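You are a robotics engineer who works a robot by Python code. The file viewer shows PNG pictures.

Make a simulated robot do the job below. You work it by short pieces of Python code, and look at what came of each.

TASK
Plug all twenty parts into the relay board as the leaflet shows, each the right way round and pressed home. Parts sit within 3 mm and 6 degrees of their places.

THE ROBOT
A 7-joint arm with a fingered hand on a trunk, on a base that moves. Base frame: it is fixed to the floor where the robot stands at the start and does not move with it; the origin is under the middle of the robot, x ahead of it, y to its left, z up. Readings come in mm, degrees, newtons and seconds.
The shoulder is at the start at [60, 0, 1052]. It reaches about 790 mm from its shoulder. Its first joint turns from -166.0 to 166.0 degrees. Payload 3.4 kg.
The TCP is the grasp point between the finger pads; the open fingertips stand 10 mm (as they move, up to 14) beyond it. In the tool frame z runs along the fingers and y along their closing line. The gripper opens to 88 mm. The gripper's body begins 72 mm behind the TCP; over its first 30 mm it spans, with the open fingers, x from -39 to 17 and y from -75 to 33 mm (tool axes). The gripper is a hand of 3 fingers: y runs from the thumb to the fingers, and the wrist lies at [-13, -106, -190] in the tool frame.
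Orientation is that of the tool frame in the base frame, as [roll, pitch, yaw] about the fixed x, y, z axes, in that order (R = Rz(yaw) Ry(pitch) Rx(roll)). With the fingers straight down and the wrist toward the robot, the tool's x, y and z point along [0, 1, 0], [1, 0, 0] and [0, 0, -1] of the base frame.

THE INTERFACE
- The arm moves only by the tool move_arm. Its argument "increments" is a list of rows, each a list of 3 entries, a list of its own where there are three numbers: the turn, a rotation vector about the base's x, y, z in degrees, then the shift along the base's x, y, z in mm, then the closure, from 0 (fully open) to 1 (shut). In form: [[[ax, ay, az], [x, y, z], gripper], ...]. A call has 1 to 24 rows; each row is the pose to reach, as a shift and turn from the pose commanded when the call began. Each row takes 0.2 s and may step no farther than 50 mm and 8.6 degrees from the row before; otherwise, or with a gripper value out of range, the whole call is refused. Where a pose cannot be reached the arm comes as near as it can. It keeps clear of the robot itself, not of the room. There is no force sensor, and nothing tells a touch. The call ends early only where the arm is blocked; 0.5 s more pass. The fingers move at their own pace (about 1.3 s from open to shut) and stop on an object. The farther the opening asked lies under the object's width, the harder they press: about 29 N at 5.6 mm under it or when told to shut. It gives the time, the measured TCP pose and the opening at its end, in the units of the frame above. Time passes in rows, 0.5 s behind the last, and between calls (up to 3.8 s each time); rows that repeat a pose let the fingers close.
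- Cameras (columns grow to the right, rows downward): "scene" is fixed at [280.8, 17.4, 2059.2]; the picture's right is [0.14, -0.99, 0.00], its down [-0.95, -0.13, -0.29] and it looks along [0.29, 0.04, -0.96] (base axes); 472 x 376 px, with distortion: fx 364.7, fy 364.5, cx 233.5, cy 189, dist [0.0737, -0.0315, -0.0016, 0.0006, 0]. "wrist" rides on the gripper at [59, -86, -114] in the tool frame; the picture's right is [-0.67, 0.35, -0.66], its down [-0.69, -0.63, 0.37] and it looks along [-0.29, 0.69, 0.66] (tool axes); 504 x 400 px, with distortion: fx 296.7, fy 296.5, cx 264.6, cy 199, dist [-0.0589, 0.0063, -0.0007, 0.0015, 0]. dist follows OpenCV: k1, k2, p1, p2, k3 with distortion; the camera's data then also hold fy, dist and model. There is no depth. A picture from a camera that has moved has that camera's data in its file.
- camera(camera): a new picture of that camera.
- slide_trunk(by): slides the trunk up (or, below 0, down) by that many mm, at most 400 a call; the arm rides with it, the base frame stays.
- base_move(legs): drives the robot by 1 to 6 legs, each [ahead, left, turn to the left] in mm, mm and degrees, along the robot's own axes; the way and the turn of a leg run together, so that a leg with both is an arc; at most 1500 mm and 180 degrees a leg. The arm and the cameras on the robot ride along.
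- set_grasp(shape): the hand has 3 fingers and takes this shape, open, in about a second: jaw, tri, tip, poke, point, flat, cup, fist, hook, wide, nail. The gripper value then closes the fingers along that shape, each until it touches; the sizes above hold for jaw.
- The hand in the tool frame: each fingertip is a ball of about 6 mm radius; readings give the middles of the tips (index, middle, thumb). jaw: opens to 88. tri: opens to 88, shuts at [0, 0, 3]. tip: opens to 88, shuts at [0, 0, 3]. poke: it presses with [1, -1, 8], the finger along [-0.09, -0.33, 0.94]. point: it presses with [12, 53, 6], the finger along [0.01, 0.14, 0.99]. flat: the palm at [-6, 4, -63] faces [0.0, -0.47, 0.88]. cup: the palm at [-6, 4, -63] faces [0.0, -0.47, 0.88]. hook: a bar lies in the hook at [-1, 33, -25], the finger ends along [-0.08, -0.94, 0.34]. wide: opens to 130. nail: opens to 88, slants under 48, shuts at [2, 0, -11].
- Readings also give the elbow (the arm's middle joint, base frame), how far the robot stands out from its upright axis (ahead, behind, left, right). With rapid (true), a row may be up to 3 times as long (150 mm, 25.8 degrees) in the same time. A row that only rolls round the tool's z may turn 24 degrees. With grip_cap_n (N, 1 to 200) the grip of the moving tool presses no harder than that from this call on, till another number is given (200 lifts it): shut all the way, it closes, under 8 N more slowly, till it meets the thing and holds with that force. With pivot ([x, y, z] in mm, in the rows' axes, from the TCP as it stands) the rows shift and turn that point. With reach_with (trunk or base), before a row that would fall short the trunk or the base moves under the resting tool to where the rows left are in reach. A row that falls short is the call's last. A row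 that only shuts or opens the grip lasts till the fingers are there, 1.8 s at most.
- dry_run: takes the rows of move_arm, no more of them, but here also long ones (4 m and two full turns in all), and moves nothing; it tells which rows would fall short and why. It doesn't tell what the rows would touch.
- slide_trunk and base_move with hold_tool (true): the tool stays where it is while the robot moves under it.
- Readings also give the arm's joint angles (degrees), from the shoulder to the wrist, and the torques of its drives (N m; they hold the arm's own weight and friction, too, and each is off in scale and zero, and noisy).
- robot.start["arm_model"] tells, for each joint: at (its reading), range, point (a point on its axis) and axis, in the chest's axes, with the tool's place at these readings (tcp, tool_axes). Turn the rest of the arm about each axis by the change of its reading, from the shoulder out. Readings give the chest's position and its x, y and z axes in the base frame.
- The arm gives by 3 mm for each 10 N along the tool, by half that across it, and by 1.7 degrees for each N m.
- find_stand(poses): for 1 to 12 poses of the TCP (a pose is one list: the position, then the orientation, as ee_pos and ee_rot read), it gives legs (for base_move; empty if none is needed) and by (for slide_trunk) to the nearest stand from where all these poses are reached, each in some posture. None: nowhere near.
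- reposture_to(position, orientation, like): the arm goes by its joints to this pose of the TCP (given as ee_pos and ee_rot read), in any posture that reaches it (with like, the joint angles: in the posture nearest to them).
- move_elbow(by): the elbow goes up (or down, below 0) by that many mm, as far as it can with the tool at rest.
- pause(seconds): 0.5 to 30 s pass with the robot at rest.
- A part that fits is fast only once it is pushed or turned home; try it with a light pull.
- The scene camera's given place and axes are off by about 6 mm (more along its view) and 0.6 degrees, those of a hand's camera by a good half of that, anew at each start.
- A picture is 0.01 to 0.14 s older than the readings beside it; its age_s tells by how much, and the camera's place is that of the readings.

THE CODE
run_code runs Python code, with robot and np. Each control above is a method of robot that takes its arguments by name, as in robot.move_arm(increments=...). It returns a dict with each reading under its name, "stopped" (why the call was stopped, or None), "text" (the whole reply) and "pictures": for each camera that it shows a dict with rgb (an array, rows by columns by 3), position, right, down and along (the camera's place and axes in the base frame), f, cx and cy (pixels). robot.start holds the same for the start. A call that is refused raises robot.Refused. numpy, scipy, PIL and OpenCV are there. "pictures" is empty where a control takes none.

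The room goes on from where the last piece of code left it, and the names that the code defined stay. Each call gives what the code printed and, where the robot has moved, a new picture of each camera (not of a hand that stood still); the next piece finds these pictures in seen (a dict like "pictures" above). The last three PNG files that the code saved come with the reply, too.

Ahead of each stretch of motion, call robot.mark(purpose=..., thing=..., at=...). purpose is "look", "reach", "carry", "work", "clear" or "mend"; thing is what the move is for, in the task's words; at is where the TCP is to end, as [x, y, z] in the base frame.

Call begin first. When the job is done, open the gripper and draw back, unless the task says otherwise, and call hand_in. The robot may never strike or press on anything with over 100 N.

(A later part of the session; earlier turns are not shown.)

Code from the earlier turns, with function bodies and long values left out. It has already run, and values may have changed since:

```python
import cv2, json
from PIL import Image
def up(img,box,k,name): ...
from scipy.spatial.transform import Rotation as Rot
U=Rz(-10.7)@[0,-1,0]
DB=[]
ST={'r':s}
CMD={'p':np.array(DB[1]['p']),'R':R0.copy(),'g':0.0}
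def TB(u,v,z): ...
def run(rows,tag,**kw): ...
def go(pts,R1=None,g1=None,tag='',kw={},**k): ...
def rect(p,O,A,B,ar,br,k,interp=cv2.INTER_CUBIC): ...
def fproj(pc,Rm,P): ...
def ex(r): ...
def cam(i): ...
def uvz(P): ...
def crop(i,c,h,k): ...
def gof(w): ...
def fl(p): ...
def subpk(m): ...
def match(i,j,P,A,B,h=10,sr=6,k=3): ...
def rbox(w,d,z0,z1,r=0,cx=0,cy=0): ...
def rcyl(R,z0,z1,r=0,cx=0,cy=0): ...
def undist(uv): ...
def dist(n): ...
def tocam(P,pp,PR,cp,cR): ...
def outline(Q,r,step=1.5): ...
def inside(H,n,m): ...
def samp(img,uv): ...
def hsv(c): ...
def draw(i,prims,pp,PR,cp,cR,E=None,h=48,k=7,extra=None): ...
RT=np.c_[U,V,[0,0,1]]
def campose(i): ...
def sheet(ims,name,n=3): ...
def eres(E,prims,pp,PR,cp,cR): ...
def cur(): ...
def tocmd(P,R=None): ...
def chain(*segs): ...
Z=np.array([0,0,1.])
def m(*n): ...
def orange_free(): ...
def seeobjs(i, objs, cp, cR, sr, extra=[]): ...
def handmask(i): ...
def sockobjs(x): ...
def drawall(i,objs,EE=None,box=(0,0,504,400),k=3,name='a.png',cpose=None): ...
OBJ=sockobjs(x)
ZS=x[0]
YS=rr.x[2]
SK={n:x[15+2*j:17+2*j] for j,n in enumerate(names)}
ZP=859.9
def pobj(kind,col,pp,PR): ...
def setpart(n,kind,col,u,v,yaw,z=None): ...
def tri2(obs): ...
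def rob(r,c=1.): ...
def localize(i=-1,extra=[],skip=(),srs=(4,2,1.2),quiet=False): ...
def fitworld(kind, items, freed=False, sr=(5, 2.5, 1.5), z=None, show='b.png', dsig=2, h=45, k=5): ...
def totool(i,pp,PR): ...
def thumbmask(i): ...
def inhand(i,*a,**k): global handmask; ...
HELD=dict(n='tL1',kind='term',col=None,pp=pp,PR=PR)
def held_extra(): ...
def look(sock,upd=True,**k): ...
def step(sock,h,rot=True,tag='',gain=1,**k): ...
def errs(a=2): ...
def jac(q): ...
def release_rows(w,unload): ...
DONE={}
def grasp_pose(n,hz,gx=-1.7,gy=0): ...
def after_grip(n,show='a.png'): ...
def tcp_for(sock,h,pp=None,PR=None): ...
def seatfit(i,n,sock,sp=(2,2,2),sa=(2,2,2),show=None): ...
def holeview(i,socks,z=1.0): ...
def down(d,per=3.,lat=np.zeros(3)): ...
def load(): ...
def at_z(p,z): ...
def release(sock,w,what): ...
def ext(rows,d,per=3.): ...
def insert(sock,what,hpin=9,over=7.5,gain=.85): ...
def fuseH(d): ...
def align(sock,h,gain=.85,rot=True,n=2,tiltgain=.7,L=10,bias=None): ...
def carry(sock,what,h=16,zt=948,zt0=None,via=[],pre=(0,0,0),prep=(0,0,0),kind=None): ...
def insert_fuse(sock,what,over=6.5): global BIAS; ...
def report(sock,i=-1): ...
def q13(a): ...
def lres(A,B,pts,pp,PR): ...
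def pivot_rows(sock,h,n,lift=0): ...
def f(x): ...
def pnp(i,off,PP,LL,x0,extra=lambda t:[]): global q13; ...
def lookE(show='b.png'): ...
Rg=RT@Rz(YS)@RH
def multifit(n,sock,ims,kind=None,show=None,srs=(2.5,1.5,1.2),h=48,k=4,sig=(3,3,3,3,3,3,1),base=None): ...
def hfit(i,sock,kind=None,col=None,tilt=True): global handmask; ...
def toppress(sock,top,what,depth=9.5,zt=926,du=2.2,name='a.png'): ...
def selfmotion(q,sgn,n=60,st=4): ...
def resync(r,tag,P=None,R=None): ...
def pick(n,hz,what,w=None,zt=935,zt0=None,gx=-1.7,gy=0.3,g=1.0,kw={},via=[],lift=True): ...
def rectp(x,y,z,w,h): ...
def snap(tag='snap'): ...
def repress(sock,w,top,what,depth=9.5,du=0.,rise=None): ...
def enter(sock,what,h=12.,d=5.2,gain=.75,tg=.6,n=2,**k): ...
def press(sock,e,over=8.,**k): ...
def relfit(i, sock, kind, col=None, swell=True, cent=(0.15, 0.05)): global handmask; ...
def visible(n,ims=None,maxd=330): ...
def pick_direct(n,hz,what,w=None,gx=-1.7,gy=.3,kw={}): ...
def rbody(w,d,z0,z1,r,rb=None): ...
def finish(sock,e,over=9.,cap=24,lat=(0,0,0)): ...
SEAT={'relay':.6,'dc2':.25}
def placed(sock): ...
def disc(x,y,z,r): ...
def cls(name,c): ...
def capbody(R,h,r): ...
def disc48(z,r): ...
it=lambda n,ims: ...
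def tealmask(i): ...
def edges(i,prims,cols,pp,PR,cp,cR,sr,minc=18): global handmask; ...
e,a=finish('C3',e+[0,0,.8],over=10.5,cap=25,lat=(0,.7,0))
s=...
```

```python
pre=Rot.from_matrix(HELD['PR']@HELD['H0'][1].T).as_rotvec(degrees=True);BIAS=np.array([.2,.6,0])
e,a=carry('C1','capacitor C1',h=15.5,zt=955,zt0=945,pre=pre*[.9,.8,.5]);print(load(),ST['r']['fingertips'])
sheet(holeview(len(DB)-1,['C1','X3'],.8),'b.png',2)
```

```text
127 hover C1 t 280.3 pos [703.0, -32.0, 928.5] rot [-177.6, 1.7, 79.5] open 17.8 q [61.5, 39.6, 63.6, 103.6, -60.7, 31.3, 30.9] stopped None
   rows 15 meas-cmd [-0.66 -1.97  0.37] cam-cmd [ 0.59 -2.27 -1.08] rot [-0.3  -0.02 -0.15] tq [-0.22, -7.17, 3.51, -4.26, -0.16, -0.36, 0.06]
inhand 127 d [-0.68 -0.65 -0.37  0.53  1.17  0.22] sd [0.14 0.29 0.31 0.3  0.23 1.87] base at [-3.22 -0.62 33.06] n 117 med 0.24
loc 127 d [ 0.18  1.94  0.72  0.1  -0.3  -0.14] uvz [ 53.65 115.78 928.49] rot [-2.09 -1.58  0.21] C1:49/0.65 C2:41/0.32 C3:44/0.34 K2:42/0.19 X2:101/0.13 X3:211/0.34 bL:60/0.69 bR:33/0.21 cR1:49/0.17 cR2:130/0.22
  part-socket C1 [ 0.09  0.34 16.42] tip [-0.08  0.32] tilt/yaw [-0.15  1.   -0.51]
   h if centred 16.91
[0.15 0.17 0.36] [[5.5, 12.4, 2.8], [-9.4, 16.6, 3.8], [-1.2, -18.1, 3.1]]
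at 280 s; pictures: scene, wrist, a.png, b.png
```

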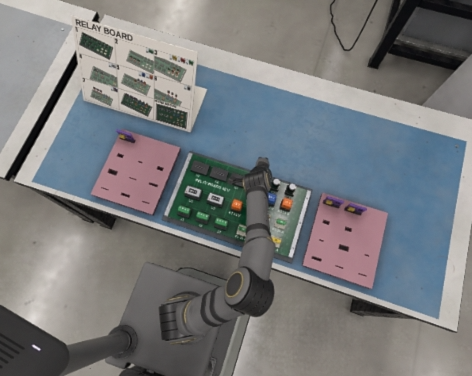

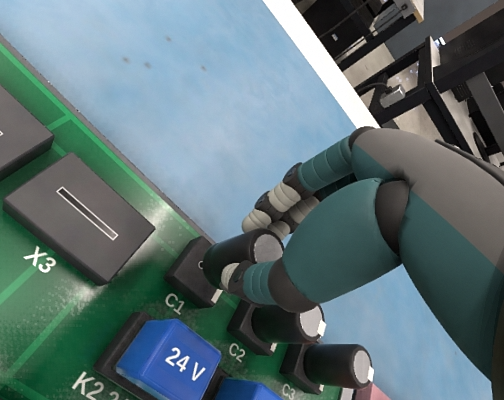

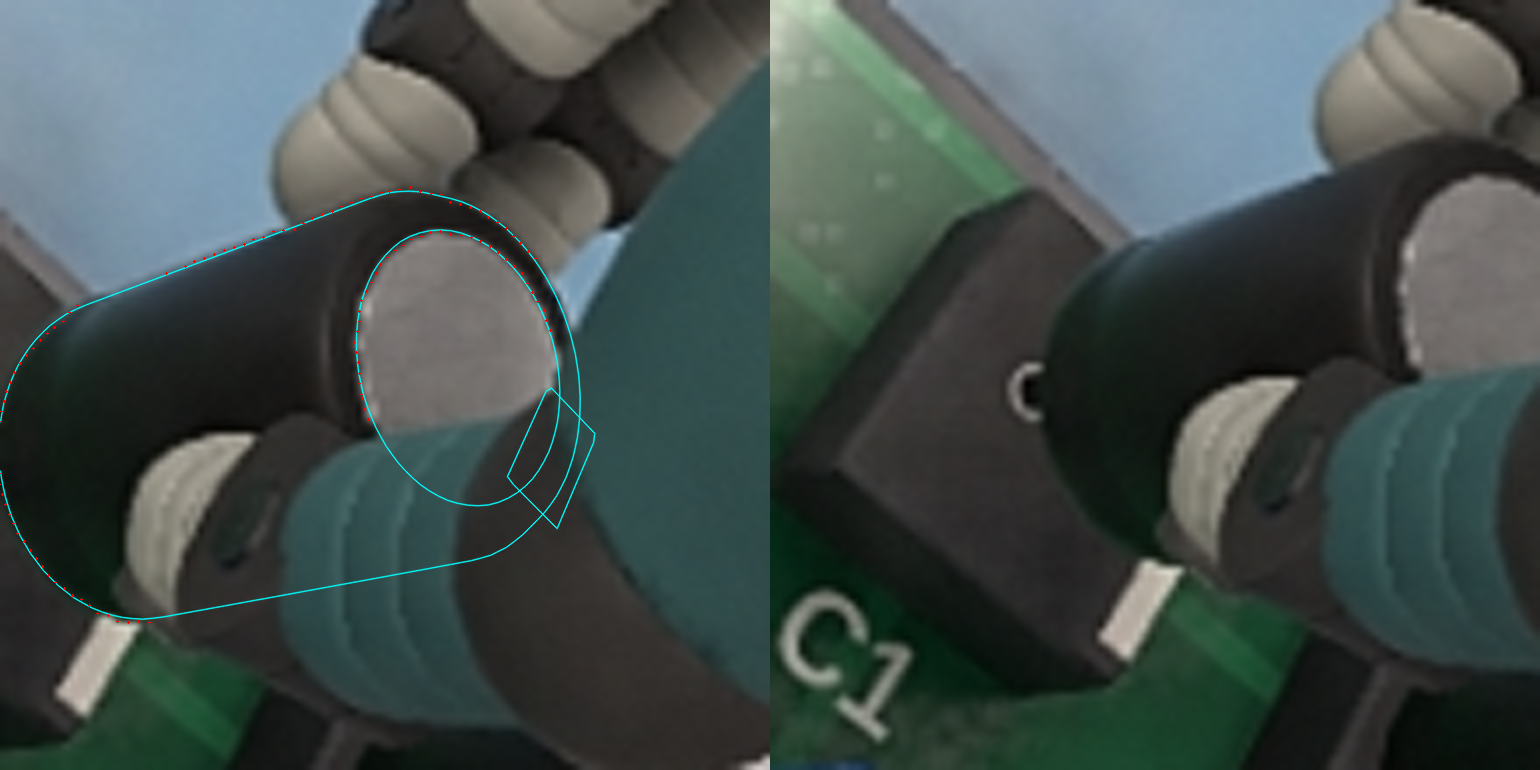

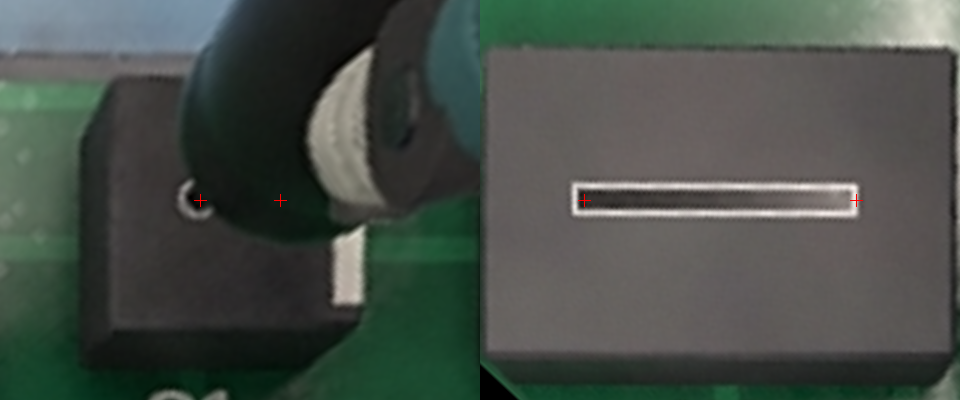

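```python
BIAS=np.array([0,.65,0]);up(DB[-1]['w']['rgb'],(255,230,300,275),14,'b.png')
e,a=enter('C1','capacitor C1',h=12.3,d=6.,gain=.8,tg=.5)
```

```text
128 C1 enter t 281.8 pos [703.3, -29.1, 919.7] rot [-177.7, 1.7, 80.0] open 18.7 q [60.4, 40.0, 62.1, 104.1, -61.9, 29.9, 31.7] stopped None
   rows 5 meas-cmd [-0.59  0.65  1.72] cam-cmd [-1.14  1.1   1.65] rot [ 0.19 -0.14 -0.15] tq [0.28, -6.52, 2.56, -2.83, -0.01, 0.05, -0.03]
inhand 128 d [ 0.35  0.23 -0.48 -0.34 -1.11 -0.2 ] sd [0.17 0.36 0.37 0.31 0.23 2.61] base at [-3.45 -0.2  32.52] n 113 med 0.18
loc 128 d [ 1.01  0.7   0.01  0.06 -0.23 -0.1 ] uvz [ 51.6  115.63 919.67] rot [-2.07 -1.61  0.72] C1:47/0.61 C2:45/0.24 C3:29/0.25 K2:29/0.15 X2:117/0.10 X3:227/0.30 bL:62/0.77 bR:31/0.23 cR1:68/0.16 cR2:137/0.22
  part-socket C1 [-1.71  0.68  8.13] tip [-1.69  0.72] tilt/yaw [ 0.2  -0.13  0.26]
   h if centred 7.41
[-1.57 -0.15  1.7 ] [[4.5, 12.9, 3.1], [-8.8, 14.6, 2.9], [1.1, -17.1, 2.5]]
at 282 s; pictures: scene, wrist, b.png, a.png
```

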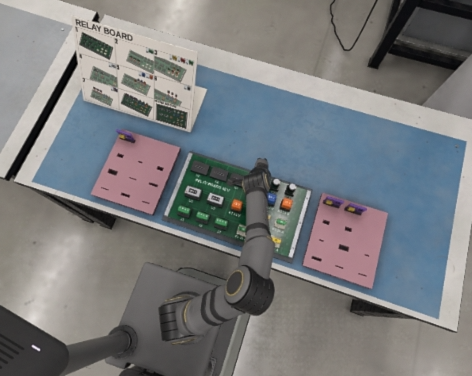

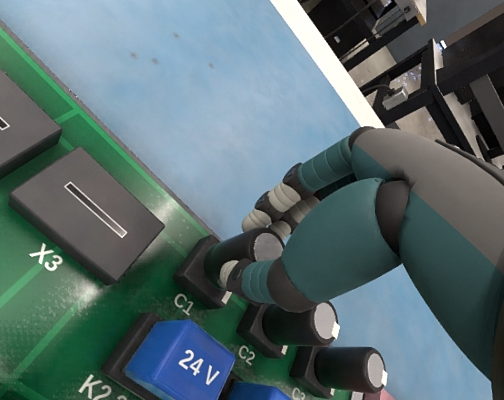

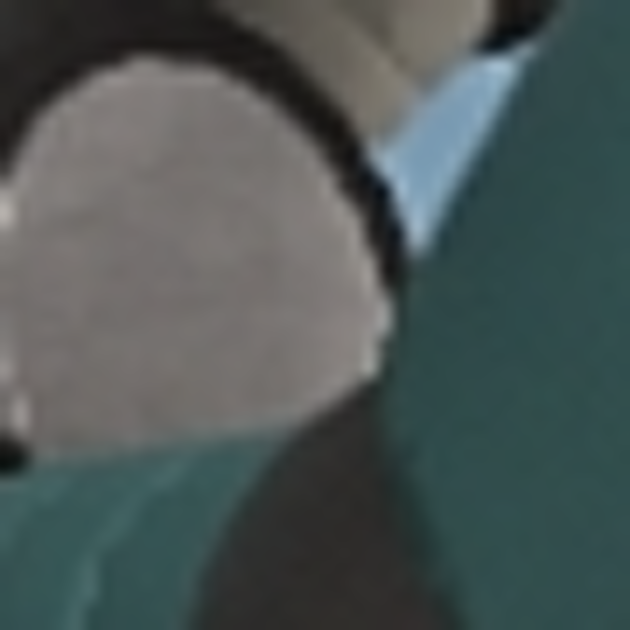

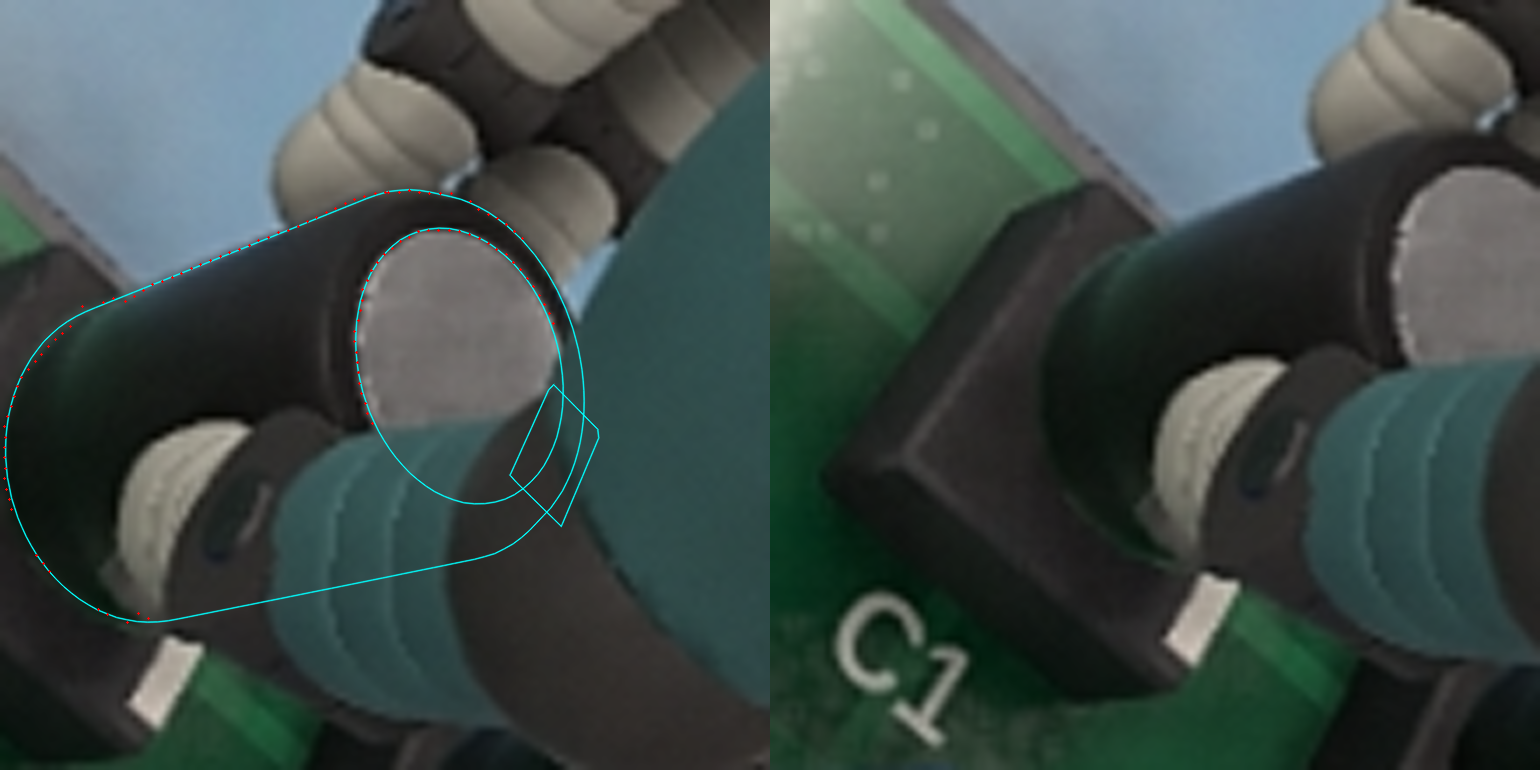

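```python
s_=RT@[1.5,0,0];rows=[[[0,0,0],list(map(float,s_+Z*z)),1.0] for z in (1.2,-.5,-2.5)]
r=run(rows,'C1 shift');e,a=look('C1',sp=(1,1,.7),sa=(1.5,2,3));print(load(),r['fingertips'])
```

```text
129 C1 shift t 282.8 pos [704.5, -31.3, 918.3] rot [-177.7, 1.7, 80.0] open 19.4 q [60.3, 40.3, 61.7, 103.9, -62.1, 29.7, 31.6] stopped None
   rows 3 meas-cmd [ 0.88 -0.08  2.82] cam-cmd [1.12 0.07 1.2 ] rot [ 0.19 -0.14 -0.15] tq [0.08, -5.99, 2.06, -2.56, -0.11, 0.09, 0.01]
inhand 129 d [ 0.14 -0.04 -0.76 -0.03  0.42  0.54] sd [0.18 0.38 0.42 0.33 0.24 2.62] base at [-3.09 -0.25 31.78] n 111 med 0.2
loc 129 d [-0.36  0.94  0.34  0.03 -0.24 -0.11] uvz [ 53.63 116.24 917.83] rot [-2.04 -1.62  0.7 ] C1:51/0.57 C2:43/0.21 C3:33/0.28 K2:31/0.13 X2:111/0.11 X3:250/0.30 bL:64/0.74 bR:31/0.23 cR1:70/0.15 cR2:139/0.23
  part-socket C1 [-0.06  1.28  7.02] tip [-0.11  1.33] tilt/yaw [ 0.28  0.26 -0.31]
   h if centred 8.39
[-1.04  0.46  2.35] [[5.3, 12.5, 2.9], [-11.2, 15.1, 2.0], [1.1, -17.1, 2.5]]
at 283 s; pictures: scene, wrist, a.png
```

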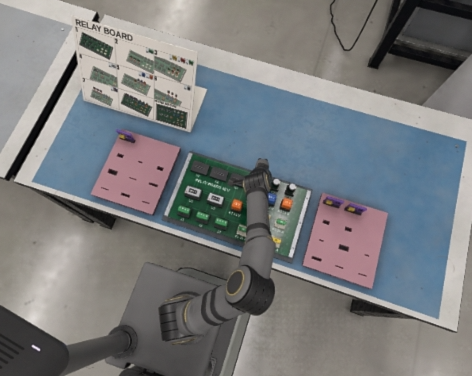

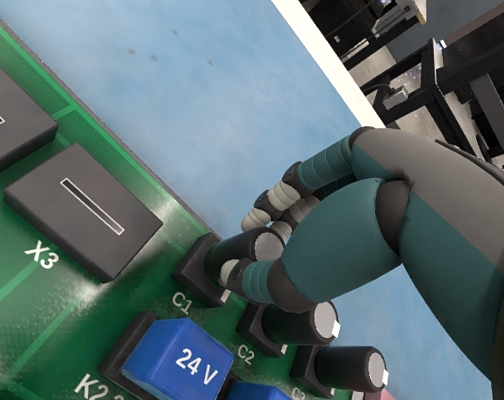

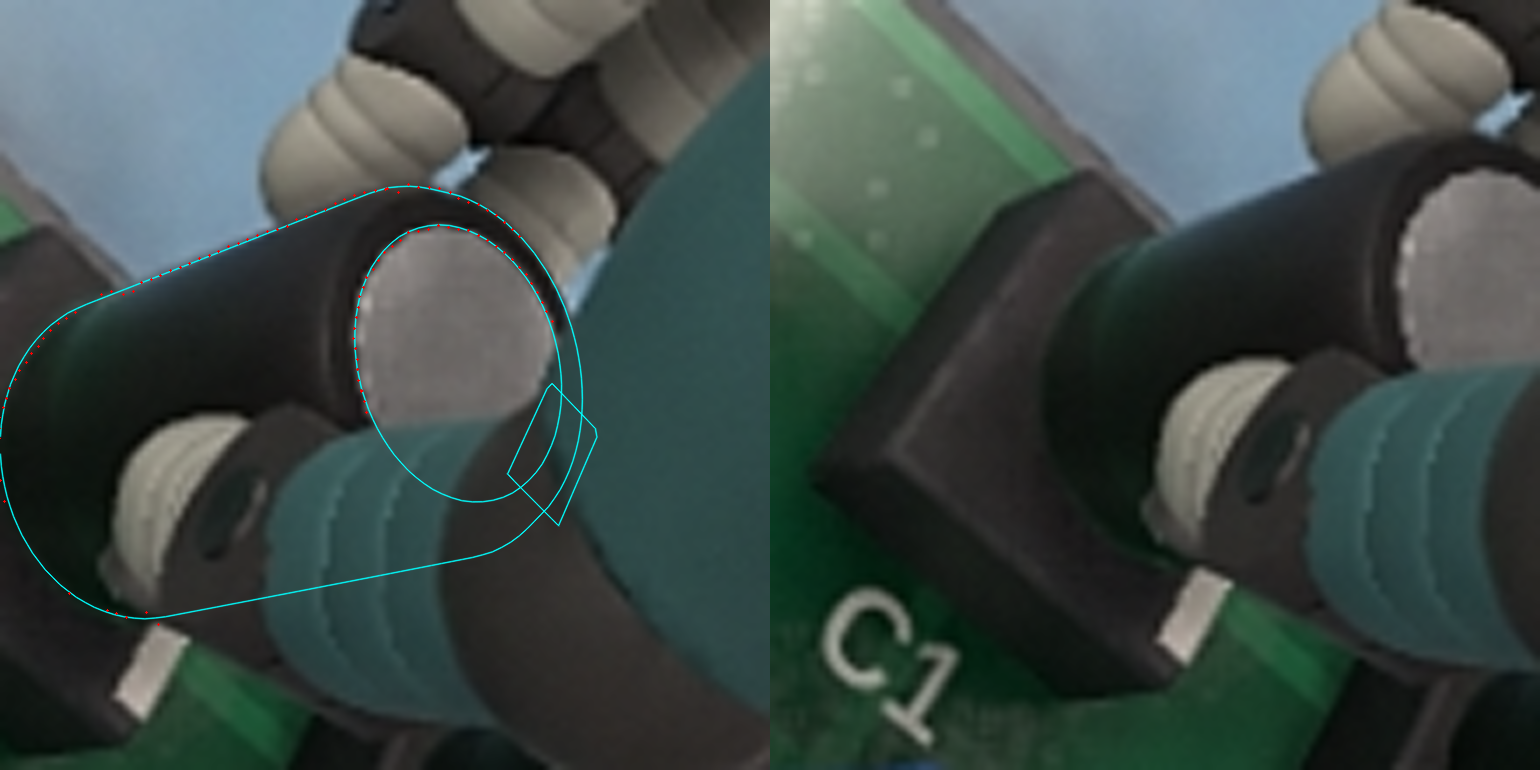

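```python
h0=e[2];r=run(down(3.,1.5,RT@[.3,-.4,0]),'C1 push',grip_cap_n=16);e,a=look('C1',sp=(1,1,.9),sa=(1.5,2,3));print(load(),r['fingertips']);relfit(-2,'C1','cap2') if False else None
```

```text
130 C1 push t 283.6 pos [704.3, -31.4, 916.3] rot [-177.8, 1.7, 80.0] open 18.7 q [60.0, 40.4, 61.3, 104.0, -62.4, 29.3, 31.9] stopped None
   rows 2 meas-cmd [1.13 0.04 3.82] cam-cmd [2.42 0.65 2.56] rot [ 0.17 -0.24 -0.15] tq [0.18, -6.11, 1.27, -1.6, -0.07, 0.36, 0.01]
inhand 130 d [-0.29 -0.31 -0.69  0.04 -0.13 -0.08] sd [0.2  0.4  0.46 0.36 0.23 2.66] base at [-3.45 -0.57 31.09] n 107 med 0.2
loc 130 d [-0.64  0.96  0.39  0.02 -0.27 -0.1 ] uvz [ 53.48 116.26 916.06] rot [-1.93 -1.62  0.73] C1:48/0.53 C2:40/0.25 C3:30/0.27 K2:34/0.17 X2:113/0.13 X3:245/0.34 bL:65/0.70 bR:31/0.30 cR1:72/0.16 cR2:141/0.25
  part-socket C1 [0.14 1.07 5.96] tip [0.11 1.13] tilt/yaw [ 0.35  0.13 -0.2 ]
   h if centred 7.24
[-1.49  0.88  3.59] [[5.3, 12.5, 2.9], [-11.2, 15.1, 2.0], [1.1, -17.1, 2.5]]
at 284 s; pictures: scene, wrist, a.png
```

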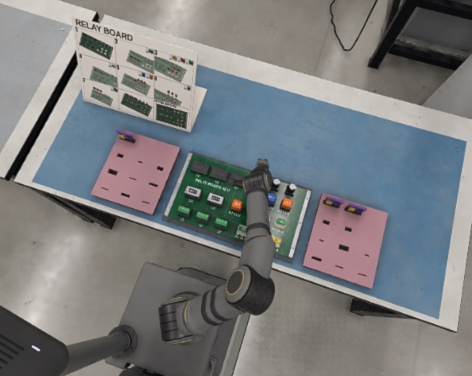

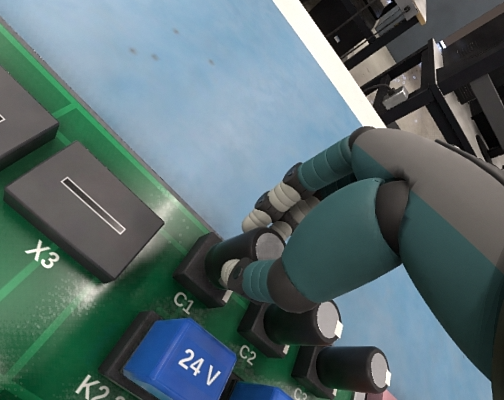

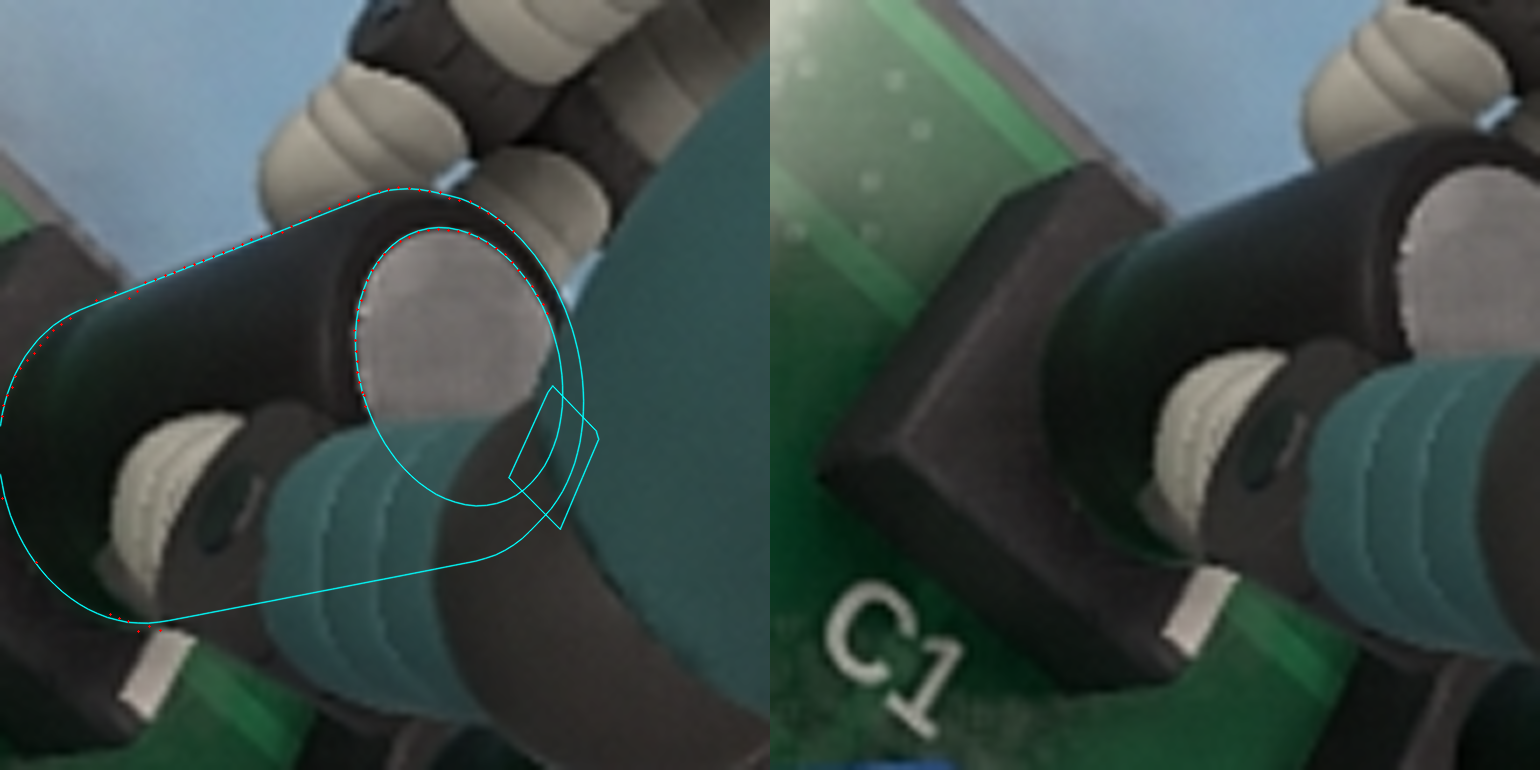

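```python
e,a=finish('C1',e+[0,0,.6],over=10.3,cap=22,lat=(1.0,-.3,0))
```

```text
131 C1 press t 285.1 pos [705.8, -28.4, 901.9] rot [-177.9, 1.7, 80.2] open 15.2 q [58.5, 41.8, 59.5, 104.6, -66.4, 27.7, 35.2] stopped None
   rows 5 meas-cmd [3.11 3.97 3.06] cam-cmd [3.95 5.35 2.39] rot [ 0.15 -0.34  0.06] tq [4.35, -6.91, -1.9, -3.21, -0.69, 1.93, -0.3]
inhand 131 d [-0.38 -1.11  2.14  0.75 -0.38  0.19] sd [0.66 0.72 1.3  1.36 1.63 1.98] base at [-4.01 -2.04 31.7 ] n 19 med 0.51
loc 131 d [ 0.22  1.46  0.32  0.01 -0.27 -0.07] uvz [ 49.27 117.63 901.89] rot [-1.88 -1.68  1.01] C1:45/0.41 C2:51/0.21 C3:23/0.32 K2:22/0.48 X2:135/0.11 X3:246/0.39 bL:76/0.69 bR:12/0.21 cR1:137/0.23 cR2:116/0.20
  part-socket C1 [-3.45  1.02 -8.76] tip [-3.4   0.96] tilt/yaw [-0.33 -0.33 -0.11]
   h if centred -10.47
[-6.71  2.55  3.05] [[5.6, 4.0, 0.2], [-9.7, 12.9, 2.5], [6.1, -2.9, -1.8]]
   hfit 131 C1 h 1.86 tilt 8.7 u 0.12 45
relfit 131 C1 h 2.23 shift [-0.2  -0.13  0.14] du 0.24 tilt 7.1 swell 0.04 0.03 40 41
at 285 s; pictures: scene, wrist, a.png
```

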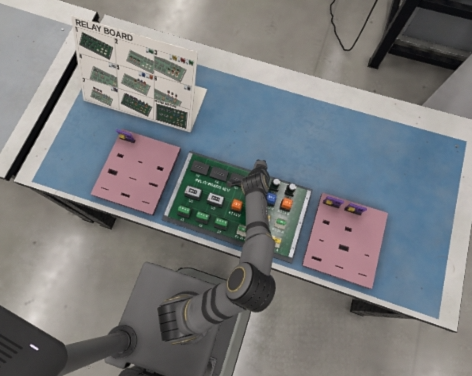

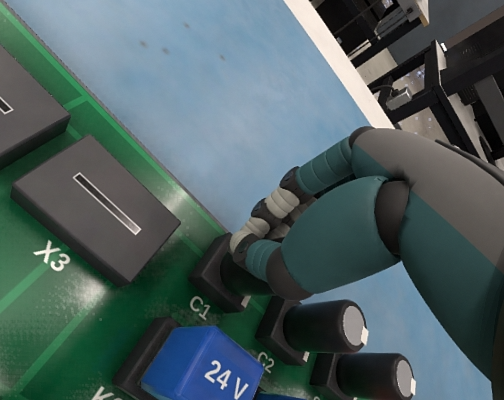

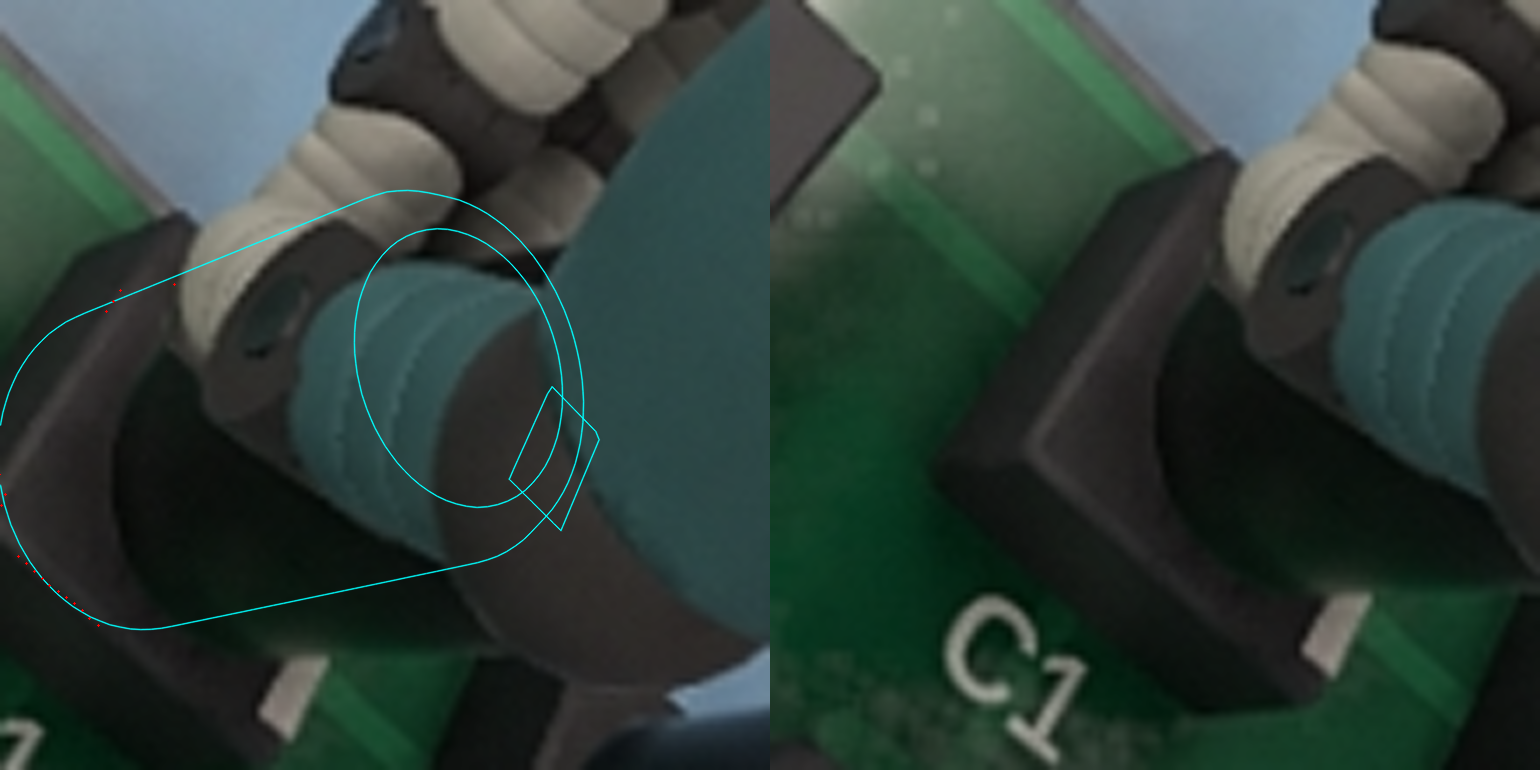

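```python
i=len(DB)-1;pr=pobj('cap2',None,0,0)[0]
ims=[draw(i,pr,TB(*SK['C1'],ZS+h),RT@ex([0,t,0]),*campose(i),h=50,k=6) for h,t in((1,0),(2.5,7))]
Image.fromarray(np.hstack(ims)).save('a.png')
s=DB[-1]['s']['rgb'];Image.fromarray(cv2.resize(s[150:220,225:305],None,fx=10,fy=10,interpolation=cv2.INTER_CUBIC)).save('b.png')
```

```text
Traceback (most recent call last):
  File "code158", line 4, in <module>
    s=DB[-1]['s']['rgb'];Image.fromarray(cv2.resize(s[150:220,225:305],None,fx=10,fy=10,interpolation=cv2.INTER_CUBIC)).save('b.png')
      ~~~~~~~~~~~^^^^^^^
TypeError: 'NoneType' object is not subscriptable
at 285 s; pictures: a.png
```

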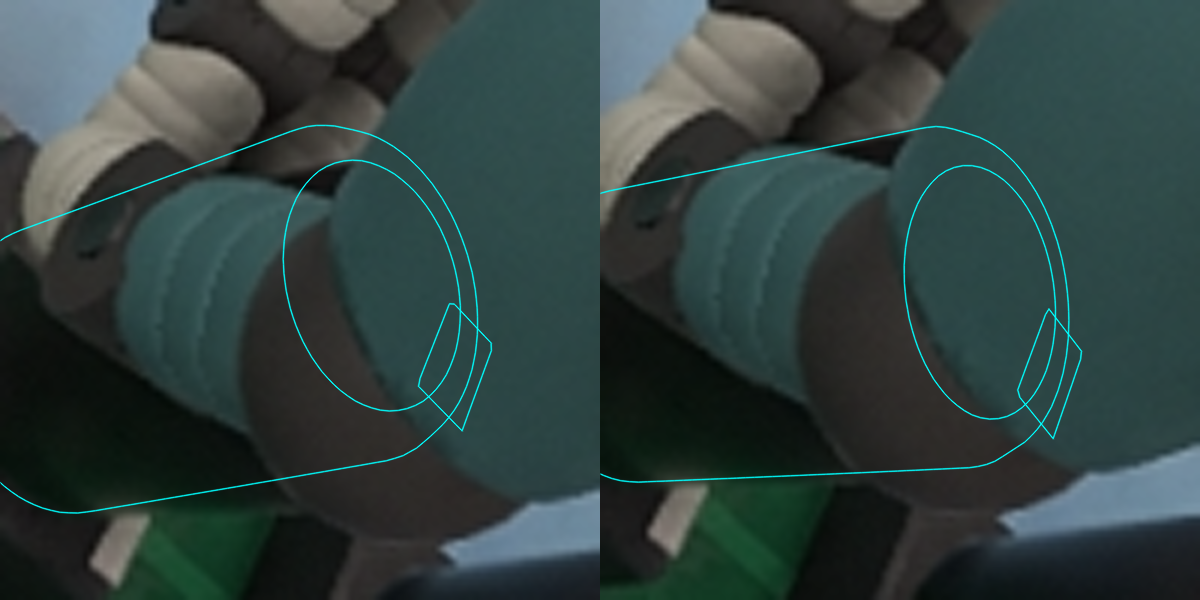

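```python
robot.mark(purpose='mend',thing='capacitor C1',at=fl(cur()[0]+Z*2))
s_=RT@[-4.5,0,4.];rows=[[[0,0,0],list(map(float,s_)),gof(24)],[[0,0,0],list(map(float,s_)),gof(38)]]
r=run(rows,'C1 ease',grip_cap_n=12);print(r['fingertips']);localize(-1);print(load())
i=len(DB)-1;x=hfit(i,'C1','cap2');Image.fromarray(draw(i,pr,TB(*SK['C1'],ZS+1),RT,*campose(i),h=70,k=6)).save('a.png')
```

```text
132 C1 ease t 286.4 pos [703.2, -28.9, 903.9] rot [-177.6, 1.9, 79.9] open 38.7 q [58.7, 41.2, 59.7, 105.0, -66.0, 28.0, 35.3] stopped None
   rows 2 meas-cmd [-0.32 -0.95  1.06] cam-cmd [-0.37 -1.08 -0.4 ] rot [ 0.01 -0.01 -0.25] tq [0.1, -7.85, 3.65, -3.78, -0.08, -0.33, 0.02]
[[4.1, 24.9, 3.2], [-9.5, 25.3, 3.6], [-1.3, -26.4, 2.3]]
loc 132 d [ 0.49  1.51 -0.22  0.06 -0.11 -0.03] uvz [ 50.96 115.13 902.95] rot [-2.22 -1.75  0.74] C1:33/0.60 C2:25/0.26 C3:25/0.30 K2:31/0.11 X2:132/0.10 X3:263/0.32 bL:71/0.57 bR:30/0.48 cR1:67/0.16 cR2:149/0.25
[-0.51  0.05  0.11]
   hfit 132 C1 h 2.58 tilt 6.1 u 0.21 64
at 286 s; pictures: scene, wrist, a.png
```

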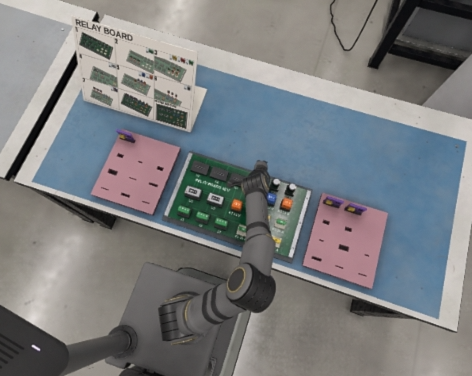

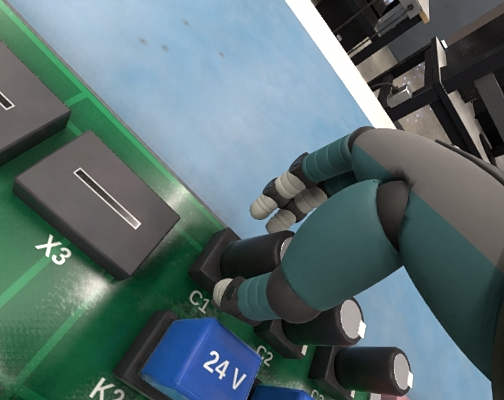

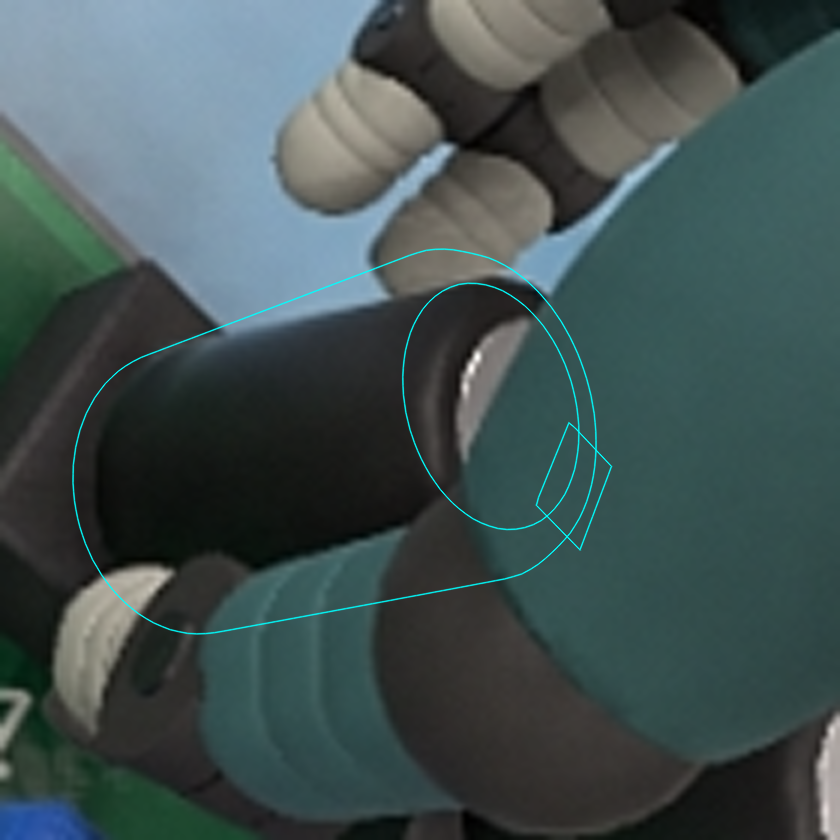

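```python
OBJ['cL']=pobj('cap2',None,TB(*SK['C1'],ZS+2.6),RT@ex([0,6,0]));DONE['C1']='cL'
G=TB(SK['C1'][0]+.2,SK['C1'][1]+.4,937.);robot.mark(purpose='mend',thing='capacitor C1',at=fl(G-Z*8))
r=go([at_z(CMD['p'],922),G],Rg,tag='above C1',v0=8,vmax=12,v1=8,rad=[8]);localize(-1,skip=['cL']);print(load())
i=len(DB)-1;H=totool(i,*OBJ['cL'][2:]);pp,PR,im=inhand(i,'cap2',None,*H,sp=(1,1,1),sa=(4,4,6),piv=H[0],srs=(6,3,2,1.2),show='a.png');p,R=cur()
print(uvz(p+R@pp)-[*SK['C1'],ZS],Rot.from_matrix(RT.T@R@PR).as_rotvec(degrees=True),'top',uvz(p+R@(pp+PR@[0,0,39.3]))-[*SK['C1'],ZS])
```

```text
133 above C1 t 287.7 pos [700.1, -32.2, 938.1] rot [179.9, 0.1, 79.0] open 38.1 q [65.4, 38.5, 65.7, 105.9, -60.3, 28.1, 31.2] stopped None
   rows 4 meas-cmd [-1.18  1.85  1.1 ] cam-cmd [-0.88  0.53 -0.99] rot [-0.12 -0.08 -0.28] tq [0.61, -7.55, 3.89, -3.69, 0.01, -0.37, -0.02]
loc 133 d [ 0.4   0.27  0.15  0.03 -0.26 -0.12] uvz [ 56.57 113.12 937.2 ] rot [ 0.38  0.04 -0.21] C1:56/0.63 C2:31/0.23 C3:45/0.26 K2:39/0.19 X2:91/0.10 X3:223/0.27 bL:63/0.53 bR:42/0.27 cR1:26/0.16 cR2:121/0.19
[-1.32 -0.89  0.2 ]
inhand 133 d [-0.64  0.07 -0.25 -0.87 -0.66  1.76] sd [0.14 0.26 0.37 0.32 0.2  1.15] base at [-1.79  0.2  55.19] n 138 med 0.14
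[0.64 0.06 2.85] [ 0.95  5.35 -1.72] top [ 4.29 -0.64 41.98]
at 288 s; pictures: scene, wrist, a.png
```

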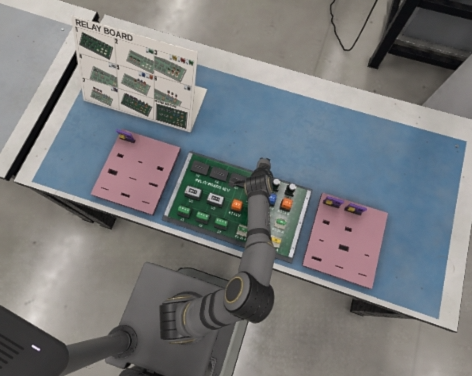

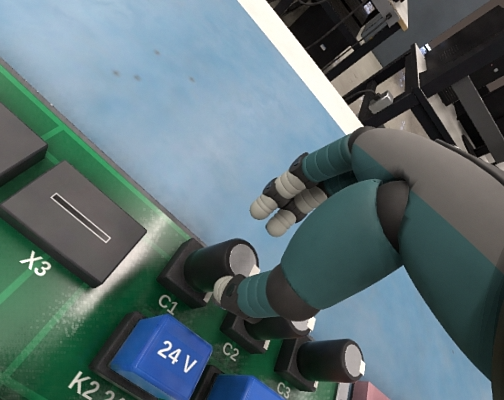

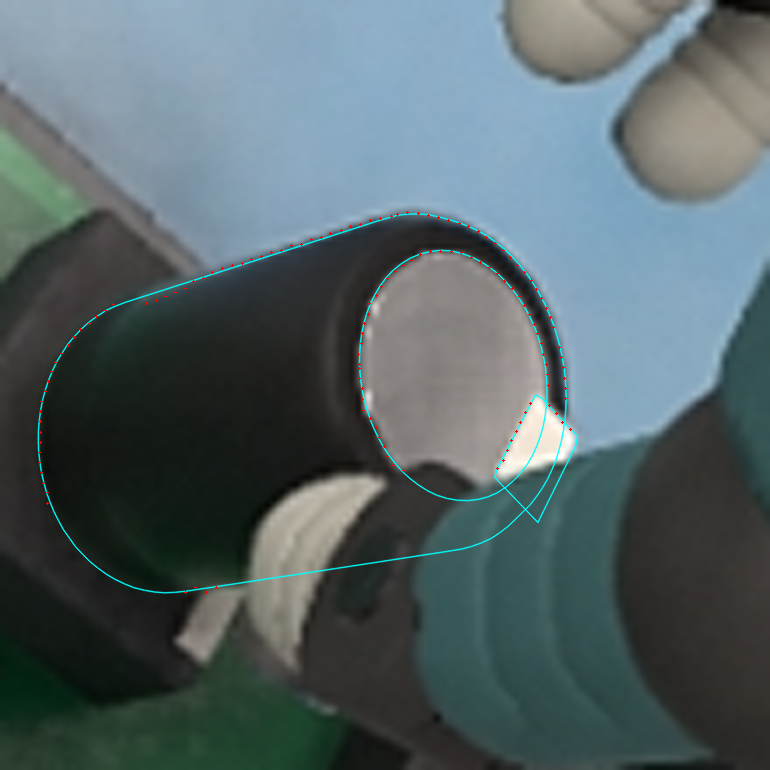

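```python
w=lambda u,v,z,g=1.0:[[0,0,0],list(map(float,RT@[u,v,z])),g]
g0=CMD['g']
rows=[w(2.5,.3,-2,g0),w(2.5,.3,-2),w(2.5,.3,-5),w(2.2,.3,-8),w(1.1,.5,-11),w(0,.7,-14),w(-1,.9,-17),w(-1.2,.9,-19.8)]
r=run(rows,'C1 top press',grip_cap_n=8);print(r['fingertips']);setpart('cL','cap2',None,*SK['C1'],YS,z=ZS+1);localize(-1,skip=['cL']);print(load())
i=len(DB)-1;x=hfit(i,'C1','cap2');Image.fromarray(draw(i,pr,TB(*SK['C1'],ZS+1),RT,*campose(i),h=55,k=7)).save('a.png')
```

```text
134 C1 top press t 291.1 pos [703.1, -31.7, 929.7] rot [179.5, -0.1, 79.1] open 0.4 q [63.0, 39.2, 63.0, 105.5, -61.8, 26.6, 32.6] stopped None
   rows 8 meas-cmd [ 0.71  1.34 12.5 ] cam-cmd [ 0.42 -0.66 11.13] rot [ 0.   -0.51 -0.18] tq [-0.16, -0.04, -2.31, 2.59, 0.2, 1.64, -0.21]
[[4.8, 1.3, 3.1], [-9.1, 0.5, 3.9], [-0.7, -4.5, 2.3]]
loc 134 d [-0.02  0.86 -0.16  0.01 -0.26 -0.08] uvz [ 55.41 115.23 928.85] rot [ 0.69  0.11 -0.11] C1:64/0.52 C2:69/0.22 C3:41/0.22 K2:33/0.15 X2:90/0.09 X3:238/0.27 bL:66/0.66 bR:36/0.36 cR1:89/0.22 cR2:131/0.21
[-1.28  0.31 11.65]
   hfit 134 C1 h 1.87 tilt 0.5 u -0.02 86
at 291 s; pictures: scene, wrist, a.png
```

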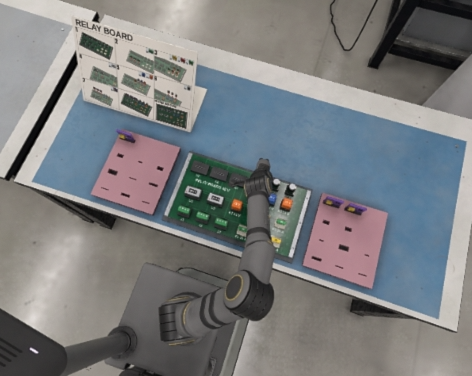

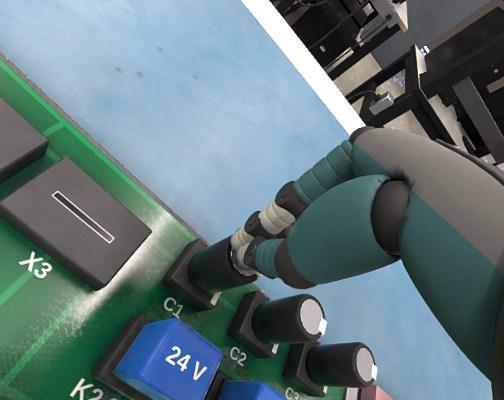

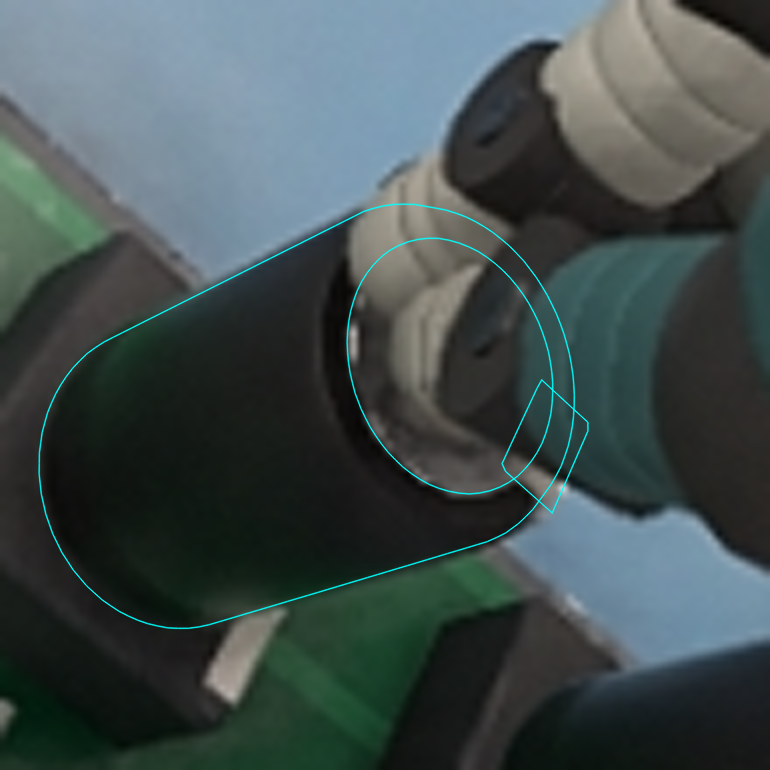

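```python
CARD0={'xL':(-437,116.2),'xR1':(312.6,114.8),'xR2':(387.6,114.8)}
ims=[]
for n,i in [('xL',126),('xL',87),('xL',72),('xR1',102),('xR2',120),('xR1',109)]:
    pr,co,pp,PR=pobj('card',None,TB(*CARD0[n],ZP),RT);ims.append(crop(i,fproj(*campose(i),pp+Z*24),70,4)[0])
sheet(ims,'a.png',3)
ims=[]
for n,i in [('xL',126),('xL',87),('xL',72),('xR1',102),('xR2',120),('xR1',109)]:
    u,v=CARD0[n];im=rect(cam(i),TB(u,v-1,ZP),U,Z,(-32,32),(-5,59),8).copy()
    for z in range(0,60,10): y=int((59-z)*8);cv2.line(im,(0,y),(12,y),(255,255,0));cv2.putText(im,str(z),(14,y+4),0,.4,(255,255,0))
    for x in range(-30,31,10): xx=int((x+32)*8);cv2.line(im,(xx,0),(xx,12),(255,255,0));cv2.putText(im,str(x),(xx-10,24),0,.4,(255,255,0))
    ims.append(im)
sheet(ims,'b.png',3)
```

```text
at 291 s; pictures: a.png, b.png
```

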